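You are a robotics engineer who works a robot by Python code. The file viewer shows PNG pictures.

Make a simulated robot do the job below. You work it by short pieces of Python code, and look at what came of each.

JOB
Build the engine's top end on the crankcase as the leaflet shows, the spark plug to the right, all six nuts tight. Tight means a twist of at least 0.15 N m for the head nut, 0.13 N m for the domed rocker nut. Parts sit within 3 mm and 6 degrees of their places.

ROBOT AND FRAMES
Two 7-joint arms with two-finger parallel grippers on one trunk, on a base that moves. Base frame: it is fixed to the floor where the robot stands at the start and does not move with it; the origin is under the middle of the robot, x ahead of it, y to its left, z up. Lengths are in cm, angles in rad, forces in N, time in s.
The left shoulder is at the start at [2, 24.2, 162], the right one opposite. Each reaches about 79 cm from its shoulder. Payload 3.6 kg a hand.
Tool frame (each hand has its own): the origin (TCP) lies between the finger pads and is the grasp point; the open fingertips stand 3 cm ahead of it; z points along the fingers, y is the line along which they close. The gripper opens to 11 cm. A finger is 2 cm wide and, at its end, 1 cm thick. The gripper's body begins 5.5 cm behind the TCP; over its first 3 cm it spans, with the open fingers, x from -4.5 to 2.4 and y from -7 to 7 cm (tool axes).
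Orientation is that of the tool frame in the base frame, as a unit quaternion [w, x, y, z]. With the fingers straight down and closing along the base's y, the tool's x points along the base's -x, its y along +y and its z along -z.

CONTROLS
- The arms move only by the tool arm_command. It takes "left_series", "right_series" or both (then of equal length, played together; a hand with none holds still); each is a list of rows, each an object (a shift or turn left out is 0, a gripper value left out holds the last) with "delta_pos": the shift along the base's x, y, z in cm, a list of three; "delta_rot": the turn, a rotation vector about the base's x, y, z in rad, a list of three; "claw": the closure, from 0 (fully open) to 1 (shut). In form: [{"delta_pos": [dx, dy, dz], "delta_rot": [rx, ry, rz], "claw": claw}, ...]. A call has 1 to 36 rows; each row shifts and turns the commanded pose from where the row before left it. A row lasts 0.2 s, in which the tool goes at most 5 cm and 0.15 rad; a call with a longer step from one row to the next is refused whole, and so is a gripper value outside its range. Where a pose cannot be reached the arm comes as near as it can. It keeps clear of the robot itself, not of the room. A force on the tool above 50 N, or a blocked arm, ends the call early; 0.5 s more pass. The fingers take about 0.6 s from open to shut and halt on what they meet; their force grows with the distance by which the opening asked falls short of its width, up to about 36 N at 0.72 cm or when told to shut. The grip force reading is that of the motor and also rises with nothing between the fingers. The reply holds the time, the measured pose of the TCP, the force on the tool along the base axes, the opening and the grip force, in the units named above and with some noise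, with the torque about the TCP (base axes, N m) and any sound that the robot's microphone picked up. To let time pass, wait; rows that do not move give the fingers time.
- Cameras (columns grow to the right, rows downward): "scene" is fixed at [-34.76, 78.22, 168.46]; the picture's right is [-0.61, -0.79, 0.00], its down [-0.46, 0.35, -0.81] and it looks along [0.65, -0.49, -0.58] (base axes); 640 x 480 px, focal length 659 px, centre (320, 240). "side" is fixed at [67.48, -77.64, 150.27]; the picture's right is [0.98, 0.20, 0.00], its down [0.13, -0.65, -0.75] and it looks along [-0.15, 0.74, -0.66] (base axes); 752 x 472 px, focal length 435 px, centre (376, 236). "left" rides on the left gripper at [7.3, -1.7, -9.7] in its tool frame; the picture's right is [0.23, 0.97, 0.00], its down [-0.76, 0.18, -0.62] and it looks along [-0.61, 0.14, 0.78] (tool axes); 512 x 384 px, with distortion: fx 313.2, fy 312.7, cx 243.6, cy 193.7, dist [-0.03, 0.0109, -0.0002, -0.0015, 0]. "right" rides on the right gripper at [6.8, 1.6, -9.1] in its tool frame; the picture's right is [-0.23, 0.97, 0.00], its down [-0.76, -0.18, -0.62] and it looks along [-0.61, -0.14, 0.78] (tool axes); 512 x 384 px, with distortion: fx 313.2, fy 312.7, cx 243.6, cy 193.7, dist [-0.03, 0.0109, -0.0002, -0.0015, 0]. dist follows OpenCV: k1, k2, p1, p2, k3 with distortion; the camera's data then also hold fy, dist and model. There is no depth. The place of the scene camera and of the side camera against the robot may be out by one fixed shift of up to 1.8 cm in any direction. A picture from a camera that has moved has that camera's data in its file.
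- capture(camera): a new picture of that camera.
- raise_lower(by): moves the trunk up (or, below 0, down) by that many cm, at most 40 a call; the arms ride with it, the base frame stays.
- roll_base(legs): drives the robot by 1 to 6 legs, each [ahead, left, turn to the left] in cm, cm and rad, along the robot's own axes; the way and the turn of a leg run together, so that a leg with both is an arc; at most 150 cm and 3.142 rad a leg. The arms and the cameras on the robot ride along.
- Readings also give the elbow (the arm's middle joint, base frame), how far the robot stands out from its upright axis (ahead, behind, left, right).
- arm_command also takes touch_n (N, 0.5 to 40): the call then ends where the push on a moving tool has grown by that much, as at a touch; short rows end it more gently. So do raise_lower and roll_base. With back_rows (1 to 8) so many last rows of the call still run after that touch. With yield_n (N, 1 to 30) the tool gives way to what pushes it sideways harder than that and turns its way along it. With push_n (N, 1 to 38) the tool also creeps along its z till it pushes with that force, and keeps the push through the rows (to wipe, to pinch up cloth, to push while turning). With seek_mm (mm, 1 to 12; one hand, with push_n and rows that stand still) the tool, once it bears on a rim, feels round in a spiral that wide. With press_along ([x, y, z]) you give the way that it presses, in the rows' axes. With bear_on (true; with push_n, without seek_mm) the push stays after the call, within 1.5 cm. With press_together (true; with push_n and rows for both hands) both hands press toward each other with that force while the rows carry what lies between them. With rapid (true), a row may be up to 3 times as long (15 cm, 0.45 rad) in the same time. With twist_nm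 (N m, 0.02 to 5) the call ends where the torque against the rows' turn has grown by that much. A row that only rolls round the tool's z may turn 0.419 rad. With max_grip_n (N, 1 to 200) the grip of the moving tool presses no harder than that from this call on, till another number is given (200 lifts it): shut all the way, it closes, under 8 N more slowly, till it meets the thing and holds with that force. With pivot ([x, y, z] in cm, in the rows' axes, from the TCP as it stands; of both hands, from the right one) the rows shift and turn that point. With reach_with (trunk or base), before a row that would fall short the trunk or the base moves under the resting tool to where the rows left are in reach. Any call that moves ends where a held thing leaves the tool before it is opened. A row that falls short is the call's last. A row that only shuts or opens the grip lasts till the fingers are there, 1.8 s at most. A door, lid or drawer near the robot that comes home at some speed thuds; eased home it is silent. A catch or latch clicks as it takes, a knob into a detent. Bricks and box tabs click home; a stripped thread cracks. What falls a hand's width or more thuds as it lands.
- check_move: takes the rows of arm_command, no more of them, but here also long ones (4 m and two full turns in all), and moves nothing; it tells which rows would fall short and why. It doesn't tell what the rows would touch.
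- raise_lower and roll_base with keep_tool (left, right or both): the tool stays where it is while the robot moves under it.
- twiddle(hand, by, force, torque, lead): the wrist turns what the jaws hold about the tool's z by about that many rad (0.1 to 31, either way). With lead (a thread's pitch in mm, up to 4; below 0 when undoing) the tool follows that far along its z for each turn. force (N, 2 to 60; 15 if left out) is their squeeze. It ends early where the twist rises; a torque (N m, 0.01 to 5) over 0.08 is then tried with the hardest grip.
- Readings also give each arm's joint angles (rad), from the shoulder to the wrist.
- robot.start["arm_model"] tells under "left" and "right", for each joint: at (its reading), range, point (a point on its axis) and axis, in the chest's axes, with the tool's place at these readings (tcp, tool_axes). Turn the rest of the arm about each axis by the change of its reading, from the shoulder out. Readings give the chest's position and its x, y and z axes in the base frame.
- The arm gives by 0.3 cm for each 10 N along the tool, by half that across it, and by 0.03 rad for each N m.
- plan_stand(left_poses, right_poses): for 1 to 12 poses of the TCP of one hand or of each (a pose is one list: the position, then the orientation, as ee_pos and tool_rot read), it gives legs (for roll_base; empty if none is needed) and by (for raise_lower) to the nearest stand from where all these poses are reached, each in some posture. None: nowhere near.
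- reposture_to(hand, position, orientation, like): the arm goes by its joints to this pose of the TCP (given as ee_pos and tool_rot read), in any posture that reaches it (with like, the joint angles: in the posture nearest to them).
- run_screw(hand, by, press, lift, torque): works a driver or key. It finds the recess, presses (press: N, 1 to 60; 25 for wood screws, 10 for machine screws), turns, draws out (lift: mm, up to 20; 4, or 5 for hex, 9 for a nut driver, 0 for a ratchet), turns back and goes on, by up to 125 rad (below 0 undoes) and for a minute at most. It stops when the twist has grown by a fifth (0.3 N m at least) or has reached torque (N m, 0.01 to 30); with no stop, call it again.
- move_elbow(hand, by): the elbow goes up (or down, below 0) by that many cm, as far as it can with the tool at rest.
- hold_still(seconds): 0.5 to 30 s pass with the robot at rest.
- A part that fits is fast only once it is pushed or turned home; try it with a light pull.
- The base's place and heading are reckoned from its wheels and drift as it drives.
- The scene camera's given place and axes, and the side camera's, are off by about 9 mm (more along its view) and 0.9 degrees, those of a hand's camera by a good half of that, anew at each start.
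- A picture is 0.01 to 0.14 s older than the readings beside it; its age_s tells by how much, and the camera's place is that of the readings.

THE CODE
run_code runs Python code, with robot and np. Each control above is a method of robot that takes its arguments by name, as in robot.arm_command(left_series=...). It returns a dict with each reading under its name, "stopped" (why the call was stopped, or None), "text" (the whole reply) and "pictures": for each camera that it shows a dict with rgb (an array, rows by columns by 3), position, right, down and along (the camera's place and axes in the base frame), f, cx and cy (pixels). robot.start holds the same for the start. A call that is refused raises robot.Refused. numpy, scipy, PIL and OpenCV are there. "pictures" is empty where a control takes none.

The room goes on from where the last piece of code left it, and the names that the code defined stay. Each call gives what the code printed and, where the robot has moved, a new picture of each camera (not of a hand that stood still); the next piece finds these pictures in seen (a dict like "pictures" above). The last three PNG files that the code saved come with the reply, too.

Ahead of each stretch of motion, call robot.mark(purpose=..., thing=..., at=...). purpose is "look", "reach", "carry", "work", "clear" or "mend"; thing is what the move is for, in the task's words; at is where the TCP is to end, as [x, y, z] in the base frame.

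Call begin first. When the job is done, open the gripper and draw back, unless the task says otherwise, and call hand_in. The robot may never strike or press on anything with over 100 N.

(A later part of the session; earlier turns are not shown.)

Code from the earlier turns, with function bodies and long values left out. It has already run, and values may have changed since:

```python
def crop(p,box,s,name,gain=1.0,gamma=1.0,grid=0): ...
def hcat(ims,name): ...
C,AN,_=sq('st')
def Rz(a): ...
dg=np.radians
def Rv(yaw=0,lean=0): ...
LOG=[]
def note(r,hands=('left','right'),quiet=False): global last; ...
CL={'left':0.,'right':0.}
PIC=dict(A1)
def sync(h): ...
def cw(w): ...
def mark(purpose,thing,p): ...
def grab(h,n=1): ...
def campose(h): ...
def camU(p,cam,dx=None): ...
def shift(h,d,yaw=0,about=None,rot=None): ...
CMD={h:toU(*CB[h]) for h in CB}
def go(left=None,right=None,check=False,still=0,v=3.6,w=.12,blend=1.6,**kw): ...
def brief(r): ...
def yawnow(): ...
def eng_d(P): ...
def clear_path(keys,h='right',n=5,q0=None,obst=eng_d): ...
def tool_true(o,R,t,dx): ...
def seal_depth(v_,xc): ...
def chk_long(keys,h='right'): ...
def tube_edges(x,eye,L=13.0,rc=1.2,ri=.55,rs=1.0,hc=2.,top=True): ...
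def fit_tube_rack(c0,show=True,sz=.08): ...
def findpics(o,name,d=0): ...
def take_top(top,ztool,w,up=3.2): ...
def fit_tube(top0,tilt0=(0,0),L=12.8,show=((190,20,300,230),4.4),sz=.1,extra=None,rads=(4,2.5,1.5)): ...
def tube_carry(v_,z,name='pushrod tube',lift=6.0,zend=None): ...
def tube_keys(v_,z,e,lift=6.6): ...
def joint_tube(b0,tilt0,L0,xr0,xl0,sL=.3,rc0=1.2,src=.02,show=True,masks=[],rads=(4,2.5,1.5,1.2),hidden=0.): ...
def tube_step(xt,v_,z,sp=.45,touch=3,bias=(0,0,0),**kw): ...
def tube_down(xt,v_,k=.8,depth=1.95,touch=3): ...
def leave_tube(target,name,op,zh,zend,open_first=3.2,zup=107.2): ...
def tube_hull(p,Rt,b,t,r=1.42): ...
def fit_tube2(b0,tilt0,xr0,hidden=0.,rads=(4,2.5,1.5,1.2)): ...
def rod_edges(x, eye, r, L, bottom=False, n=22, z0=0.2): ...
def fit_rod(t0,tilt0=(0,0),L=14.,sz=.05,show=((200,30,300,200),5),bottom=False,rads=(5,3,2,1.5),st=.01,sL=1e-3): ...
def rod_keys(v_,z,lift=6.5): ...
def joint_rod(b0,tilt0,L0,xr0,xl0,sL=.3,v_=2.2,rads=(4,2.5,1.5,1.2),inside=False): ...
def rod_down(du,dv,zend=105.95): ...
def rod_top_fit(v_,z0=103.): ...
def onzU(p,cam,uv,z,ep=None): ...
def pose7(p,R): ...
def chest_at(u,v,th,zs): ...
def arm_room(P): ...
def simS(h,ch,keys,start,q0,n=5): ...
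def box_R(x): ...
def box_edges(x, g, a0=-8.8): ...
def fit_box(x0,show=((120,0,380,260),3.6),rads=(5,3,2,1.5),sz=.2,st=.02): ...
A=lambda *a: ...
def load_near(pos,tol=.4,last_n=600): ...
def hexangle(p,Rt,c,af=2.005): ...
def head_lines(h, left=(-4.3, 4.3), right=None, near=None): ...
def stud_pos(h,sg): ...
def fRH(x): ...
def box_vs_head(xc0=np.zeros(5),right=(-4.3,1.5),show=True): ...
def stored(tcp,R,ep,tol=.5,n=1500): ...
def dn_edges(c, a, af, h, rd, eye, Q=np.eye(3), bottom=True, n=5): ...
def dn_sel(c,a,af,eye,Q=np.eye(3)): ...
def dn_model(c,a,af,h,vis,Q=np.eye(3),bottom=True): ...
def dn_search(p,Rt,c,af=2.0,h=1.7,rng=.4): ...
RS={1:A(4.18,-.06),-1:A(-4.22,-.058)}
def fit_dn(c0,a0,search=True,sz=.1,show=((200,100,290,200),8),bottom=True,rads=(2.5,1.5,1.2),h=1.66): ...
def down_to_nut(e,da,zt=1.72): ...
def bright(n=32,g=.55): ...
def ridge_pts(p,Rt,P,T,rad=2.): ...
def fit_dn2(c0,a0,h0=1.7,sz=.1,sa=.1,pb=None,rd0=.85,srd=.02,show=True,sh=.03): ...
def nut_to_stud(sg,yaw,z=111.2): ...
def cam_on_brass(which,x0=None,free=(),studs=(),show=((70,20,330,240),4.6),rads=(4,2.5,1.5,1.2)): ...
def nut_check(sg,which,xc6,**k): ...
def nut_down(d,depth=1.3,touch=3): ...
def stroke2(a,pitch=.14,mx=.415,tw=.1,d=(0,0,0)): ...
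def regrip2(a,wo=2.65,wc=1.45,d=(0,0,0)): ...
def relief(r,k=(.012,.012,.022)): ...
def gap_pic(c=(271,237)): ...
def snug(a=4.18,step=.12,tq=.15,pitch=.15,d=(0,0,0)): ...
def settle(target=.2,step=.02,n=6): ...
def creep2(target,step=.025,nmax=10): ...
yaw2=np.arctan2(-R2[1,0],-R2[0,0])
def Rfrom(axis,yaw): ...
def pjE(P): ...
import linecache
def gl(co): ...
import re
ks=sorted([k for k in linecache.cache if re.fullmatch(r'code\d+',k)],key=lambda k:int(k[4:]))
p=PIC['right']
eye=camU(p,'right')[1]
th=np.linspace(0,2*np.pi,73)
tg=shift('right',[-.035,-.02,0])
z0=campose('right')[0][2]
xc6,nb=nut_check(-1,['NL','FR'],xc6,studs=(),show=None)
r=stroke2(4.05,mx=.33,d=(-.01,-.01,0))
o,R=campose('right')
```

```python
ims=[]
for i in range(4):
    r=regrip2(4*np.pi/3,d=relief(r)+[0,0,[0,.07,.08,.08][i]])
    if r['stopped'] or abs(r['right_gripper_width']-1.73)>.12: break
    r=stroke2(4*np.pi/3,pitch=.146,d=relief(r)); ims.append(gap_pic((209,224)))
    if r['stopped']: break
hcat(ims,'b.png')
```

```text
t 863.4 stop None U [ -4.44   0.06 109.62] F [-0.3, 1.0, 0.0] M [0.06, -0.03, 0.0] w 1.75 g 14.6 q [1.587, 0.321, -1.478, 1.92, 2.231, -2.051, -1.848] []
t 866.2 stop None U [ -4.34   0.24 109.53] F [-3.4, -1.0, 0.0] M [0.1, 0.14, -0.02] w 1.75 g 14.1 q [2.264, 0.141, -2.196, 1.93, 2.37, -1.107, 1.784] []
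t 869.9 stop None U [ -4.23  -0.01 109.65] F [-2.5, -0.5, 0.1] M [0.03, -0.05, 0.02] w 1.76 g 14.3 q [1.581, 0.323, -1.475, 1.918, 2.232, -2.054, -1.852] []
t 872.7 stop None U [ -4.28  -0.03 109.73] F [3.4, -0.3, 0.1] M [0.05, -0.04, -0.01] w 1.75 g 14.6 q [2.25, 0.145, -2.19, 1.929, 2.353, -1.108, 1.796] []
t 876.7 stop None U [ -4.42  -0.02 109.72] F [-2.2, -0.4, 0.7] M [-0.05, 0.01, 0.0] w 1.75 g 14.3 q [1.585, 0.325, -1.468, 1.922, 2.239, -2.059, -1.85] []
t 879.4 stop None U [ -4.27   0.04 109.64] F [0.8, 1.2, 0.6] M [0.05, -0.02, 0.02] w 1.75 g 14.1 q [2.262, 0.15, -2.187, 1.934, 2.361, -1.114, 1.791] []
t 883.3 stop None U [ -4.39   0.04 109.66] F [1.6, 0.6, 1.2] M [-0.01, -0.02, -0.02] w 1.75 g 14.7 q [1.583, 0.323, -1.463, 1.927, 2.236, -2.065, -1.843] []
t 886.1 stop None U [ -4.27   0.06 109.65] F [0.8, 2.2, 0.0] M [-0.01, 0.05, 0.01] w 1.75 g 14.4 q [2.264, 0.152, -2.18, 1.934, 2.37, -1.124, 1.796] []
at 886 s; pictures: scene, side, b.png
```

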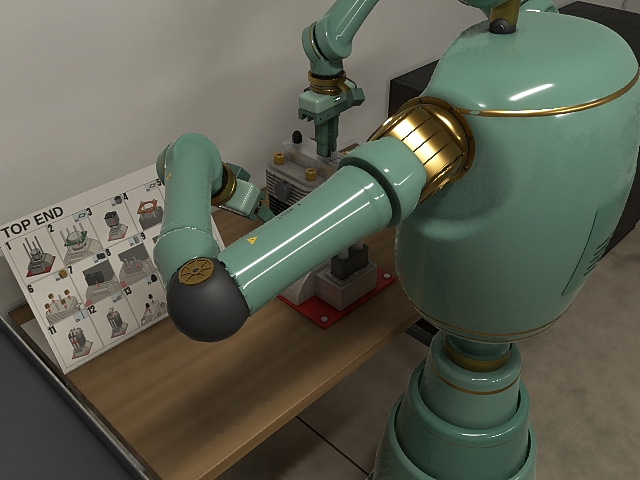

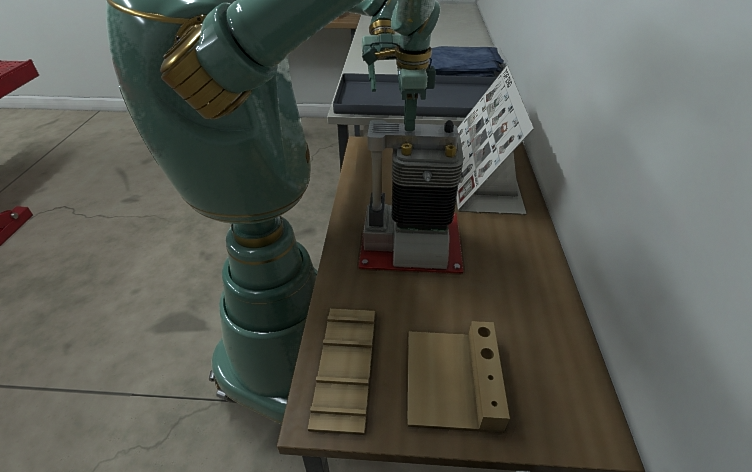

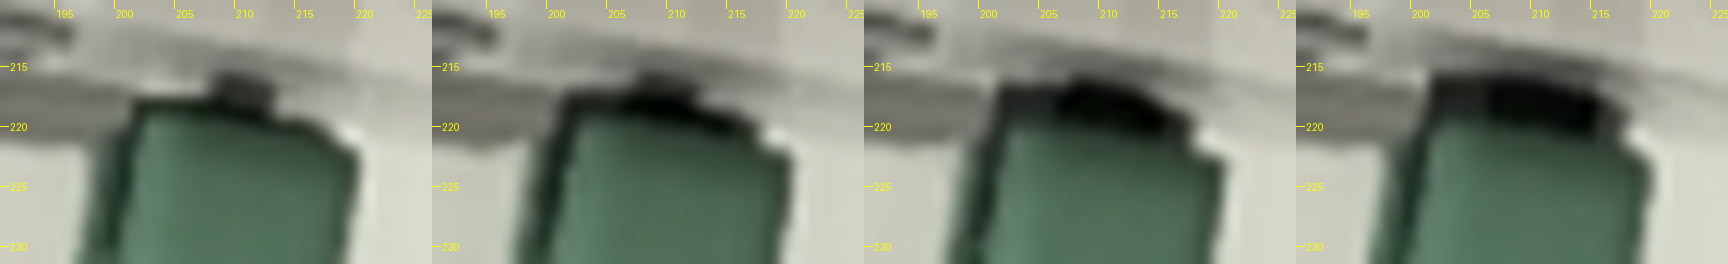

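```python
r=regrip2(5*np.pi/3,wc=1.1,d=relief(r)+[0,0,-.08])
if not r['stopped'] and abs(r['right_gripper_width']-1.72)<.12:
    st=np.r_[.1,[.2]*7,.16,.14,[.12]*26]; a_=st.sum(); dd=Rz(AN)@(relief(r)+[0,0,-.146*a_/(2*np.pi)]); ya=yawnow()
    r=brief(robot.arm_command(right_series=[dict(delta_pos=[round(float(q*s_/a_),5) for q in dd],delta_rot=[0,0,-float(s_)]) for s_ in st],twist_nm=.15)); yb=yawnow()
    print('asked',a_,'turned %.3f'%((ya-yb+1)%(2*np.pi)-1)); gap_pic((209,224)).save('b.png')
```

```text
t 890.4 stop None U [ -4.25   0.01 109.54] F [-2.1, -0.7, -0.4] M [0.04, -0.05, 0.01] w 1.73 g 30.9 q [1.405, 0.295, -1.292, 1.923, 2.285, -2.337, -2.742] []
t 897.7 stop stopped in row 34 (right hand): the torque grew by the amount asked; the commanded pose is now the measured one U [ -4.25   0.03 109.34] F [-1.3, 1.2, -0.3] M [0.02, 0.05, -0.07] w 1.73 g 31.2 q [2.136, 0.215, -2.068, 1.929, 2.283, -1.267, 1.213] []
asked 4.920000000000001 turned 4.543
at 898 s; pictures: scene, right, side, b.png
```

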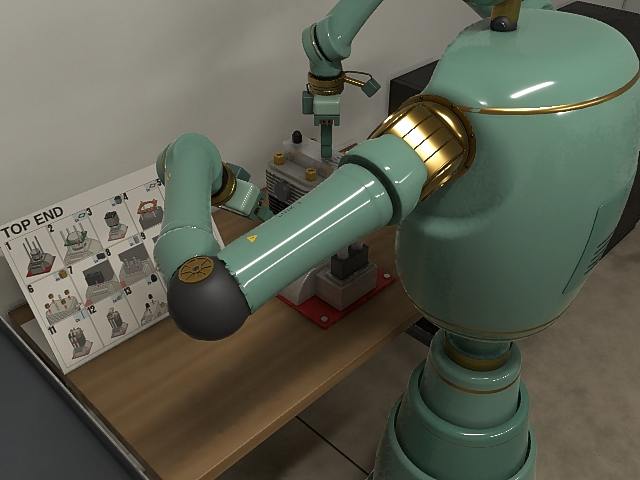

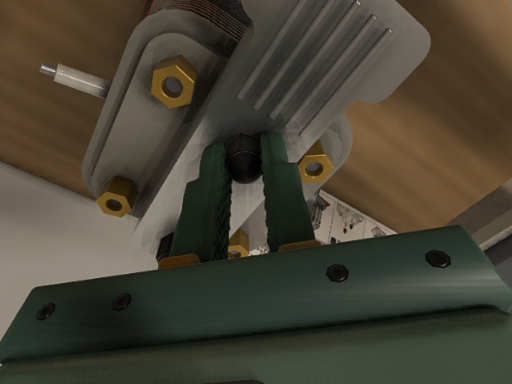

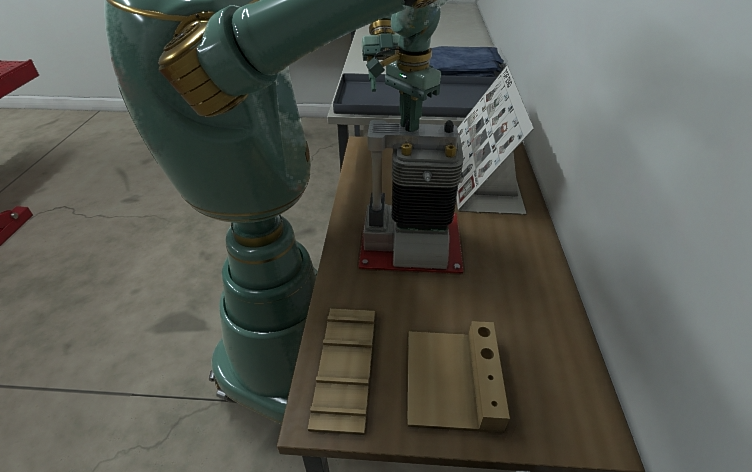

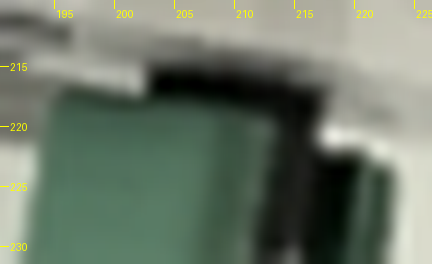

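```python
brief(robot.arm_command(right_series=[dict(delta_pos=[0,0,0],claw=1.0)]))
r=creep2(.27,.03,12)
```

```text
t 898.1 stop None U [ -4.25   0.03 109.34] F [0.7, 1.2, 0.4] M [0.13, 0.11, -0.07] w 1.73 g 30.5 q [2.136, 0.215, -2.068, 1.929, 2.283, -1.269, 1.211] []
yaw 0.909 M [0.06, 0.09, 0.19] F [-1.0, -0.4, 1.0] w 1.73 g 30.9 None []
yaw 0.883 M [0.01, 0.04, 0.24] F [0.8, 1.6, 1.4] w 1.73 g 31.3 None []
yaw 0.851 M [0.0, -0.04, 0.29] F [1.0, 1.1, 1.1] w 1.73 g 30.7 None []
yaw 0.825 M [0.08, 0.02, 0.32] F [2.9, -0.5, -0.3] w 1.73 g 30.8 None []
at 900 s; pictures: scene, right, side
```

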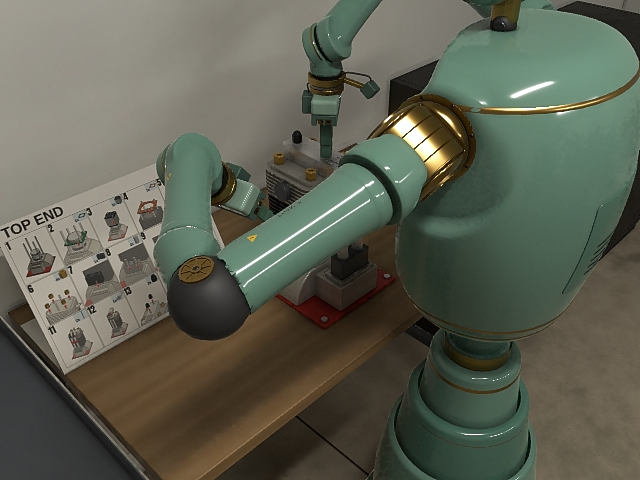

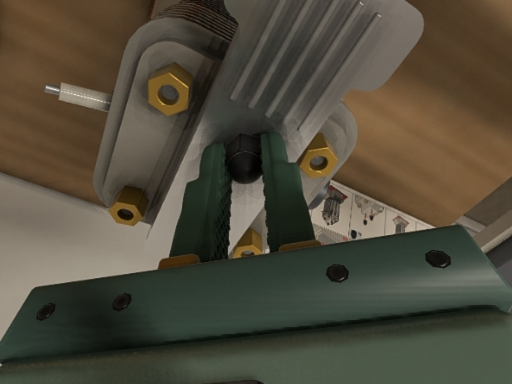

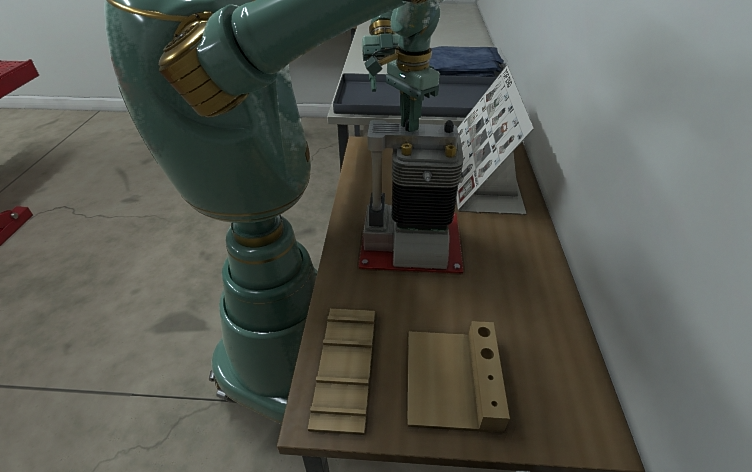

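```python
print([(r_['time'],l) for r_ in LOG if r_['time']>840 for l in r_['text'].split('\n') if any(w_ in l for w_ in ('sound','crack','heard','click','thud'))])
pe=A(-4,-23,119)
mark('clear','domed rocker nut',pe)
r=brief(robot.arm_command(right_series=[dict(delta_pos=[0,0,0],claw=cw(2.8))])); grab('right',16); sync('right'); CL['right']=cw(2.8); p0,R0=CMD['right']; y0=np.arctan2(-R0[1,0],-R0[0,0]); print(p0,y0)
crop(PIC['right'],(170,90,320,210),6,'b.png',1.8,.8,10)
keys=[(p0+[0,0,2.4],R0,None,1.6),(p0+[0,-.5,5],Rv(y0+.03),3.2,2.4),([-4,-11,117.5],Rv(y0+.25),8),(pe,Rv(dg(70)),11,2.6)]
clear_path(keys); r=go(right=keys,check=True,w=.14)
if 'every row' in r['text']:
    r=go(right=keys,still=1,v=3.5,w=.14); brief(r)
```

```text
[]
t 901.4 stop None U [ -4.42   0.09 109.4 ] F [0.0, 0.4, 0.3] M [-0.02, 0.03, 0.04] w 2.81 g 0.1 q [2.155, 0.202, -2.087, 1.929, 2.293, -1.243, 1.309] []
[ -4.248  -0.061 109.432] 0.6839012811968765
[ -4.2  -0.1 111.8] e 0.00 [ 2.2   0.22 -2.06  1.92  2.37 -1.29  1.29] el [ -6. -26. 143.] room fore/wrist/body/cam [17.4 16.5  8.4 12.3]
[ -4.2  -0.6 114.4] e 0.00 [ 2.24  0.25 -2.03  1.92  2.44 -1.35  1.25] el [ -7. -27. 144.] room fore/wrist/body/cam [19.9 19.  10.8 14.5]
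[ -4.  -11.  117.5] e 0.00 [ 2.33  0.61 -2.03  2.13  2.47 -1.51  0.98] el [ -9. -39. 144.] room fore/wrist/body/cam [22.6 21.7 13.5 17.6]
[ -4. -23. 119.] e 0.00 [ 2.41  1.04 -2.07  2.25  2.53 -1.8   0.59] el [-16. -50. 139.] room fore/wrist/body/cam [28.  27.1 18.1 24.5]
12 rows: every row is in reach
t 904.2 stopped: None
  right U [ -4.072 -22.898 118.96 ] F [0.7, -0.1, 0.6] M [-0.01, -0.03, 0.02] w 10.85 g 0.0 q [2.402, 1.047, -2.054, 2.257, 2.527, -1.803, 0.606]
  > right joints allow a turn about the tool's z of: [2.618, -4.189]
  > stops so far: 1, the hardest at 63 N
   right cam-pose [ -4.074 -22.943 118.996] minus cmd [-0.074  0.057 -0.004] [ 0.004 -0.004 -0.003]
t 904.2 stop None U [ -4.07 -22.9  118.96] F [0.7, -0.1, 0.6] M [-0.01, -0.03, 0.02] w 10.85 g 0.0 q [2.402, 1.047, -2.054, 2.257, 2.527, -1.803, 0.606] []
at 904 s; pictures: scene, right, side, b.png
```

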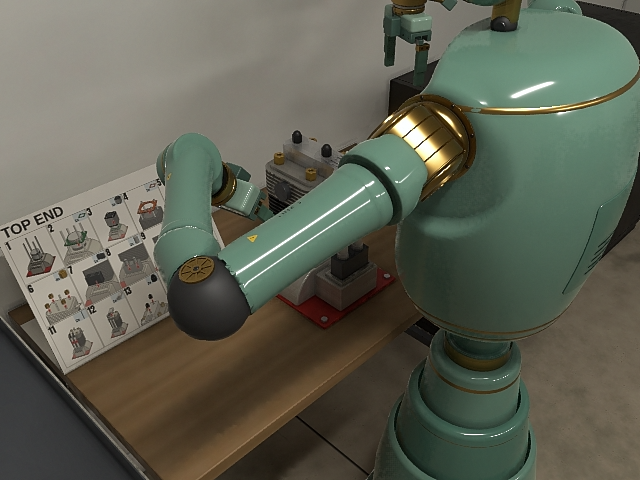

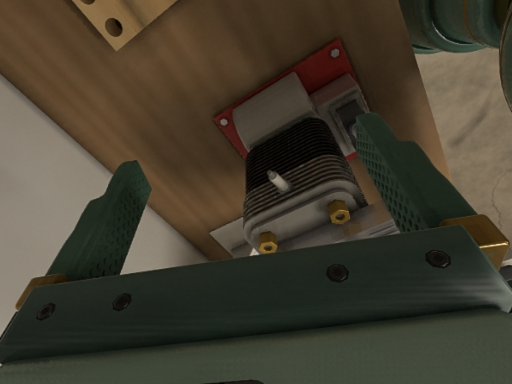

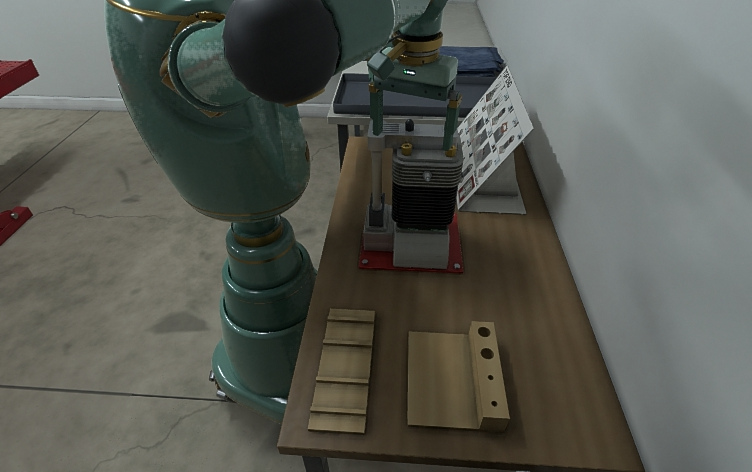

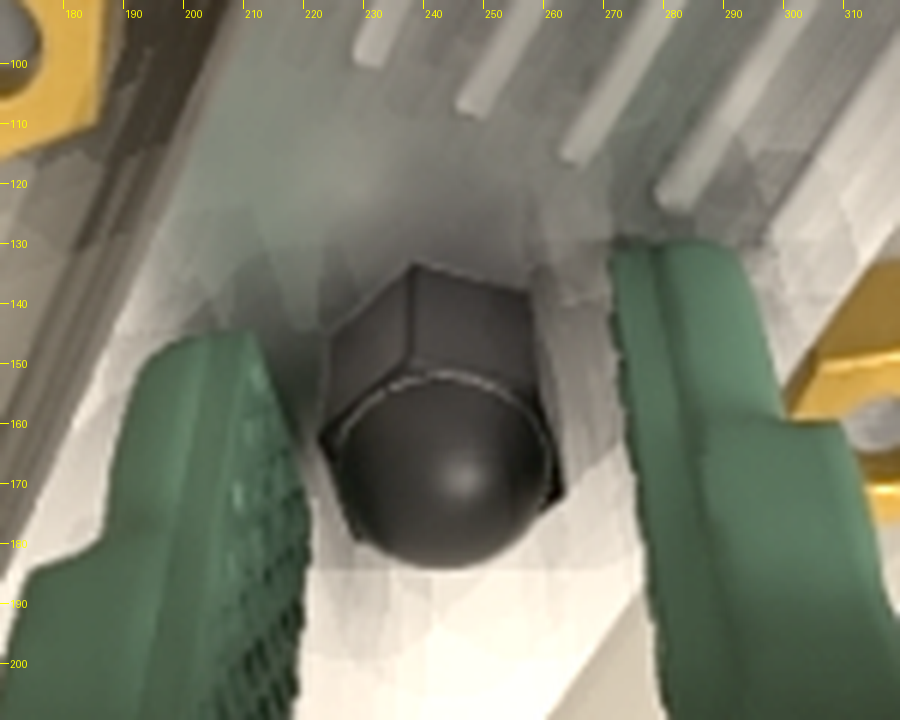

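```python
for c_ in ('left','right','scene','side'): grab(c_,16)
crop(PIC['left'],(110,20,350,260),4.2,None,1.3,.9,20).rotate(180).save('a.png')
hcat([crop(PIC['side'],(345,105,485,285),5,None,1.7,.8,20),crop(PIC['scene'],(255,115,405,335),4.09,None,1.4,.9,20)],'b.png')
crop(PIC['right'],(200,30,420,260),4.4,None,1.9,.8,20).rotate(180).save('c.png')
print(last['left_force'],last['left_gripper_width'],last['right_force'],last['right_gripper_width'])
```

```text
[0.1, -0.3, 0.6] 6.09 [0.7, -0.1, 0.6] 10.85
at 904 s; pictures: a.png, b.png, c.png
```

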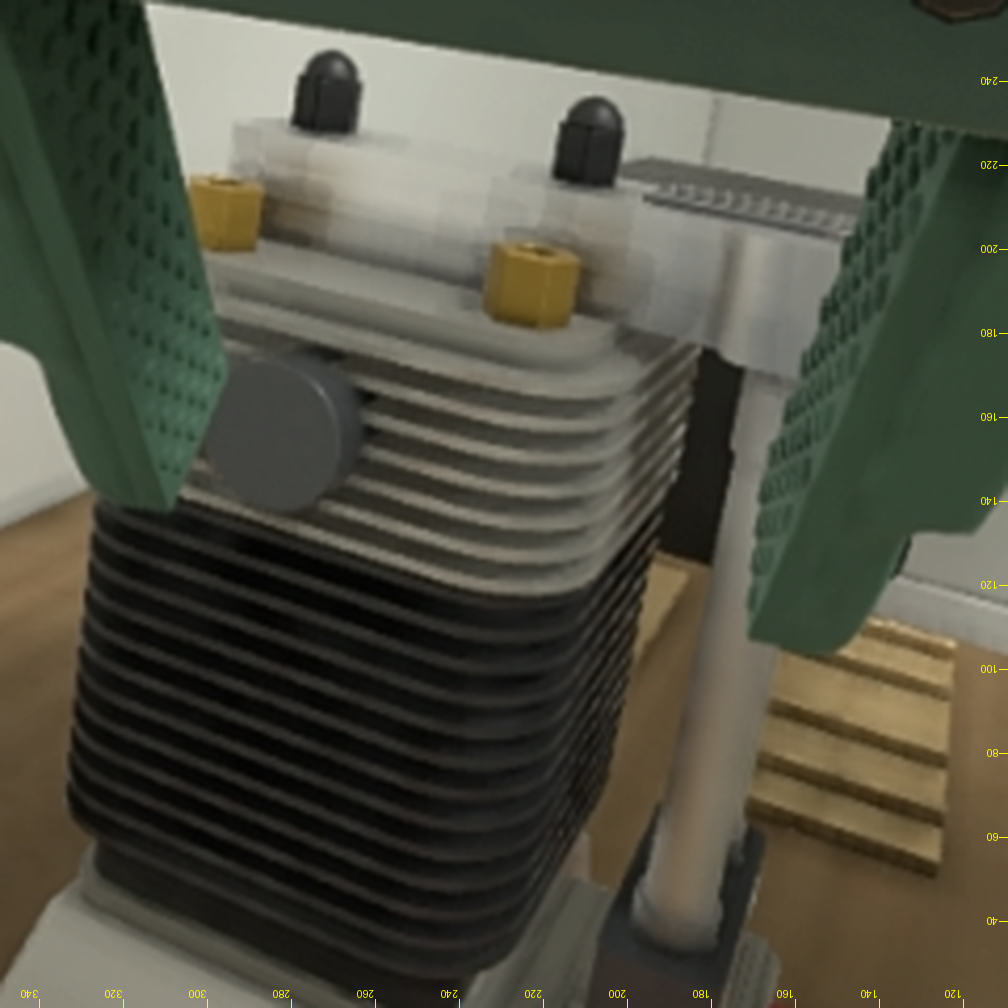

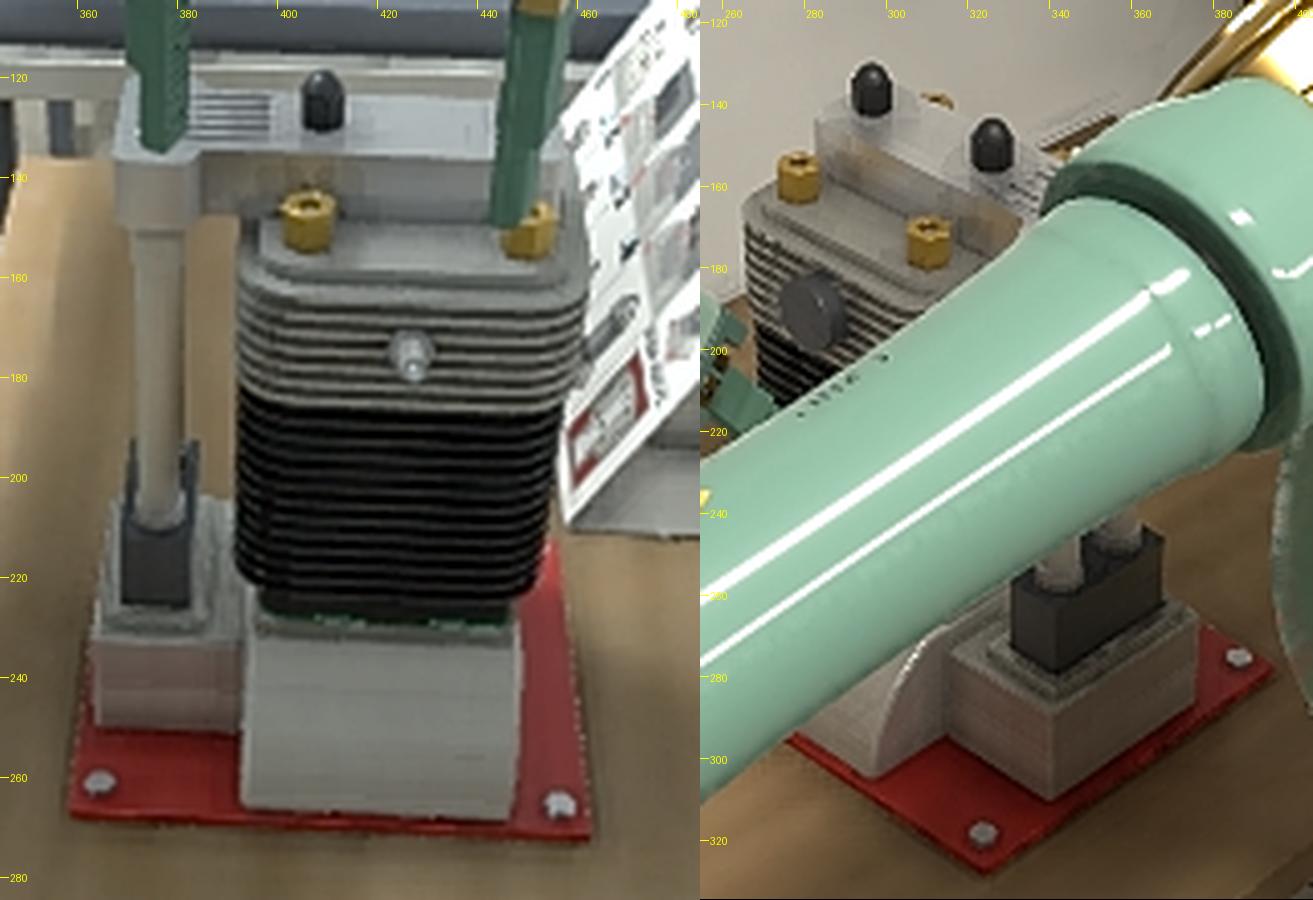

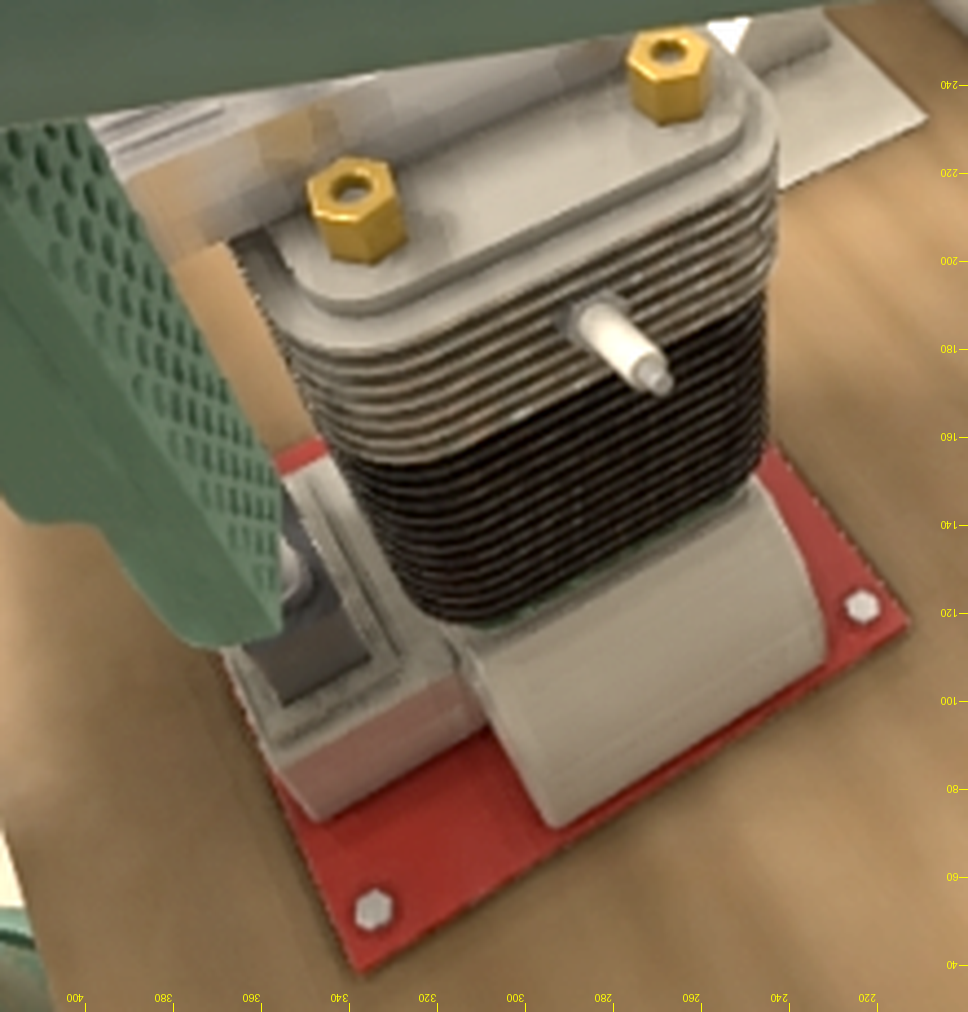

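Request:
hand_in()

```text
Handed in.
```

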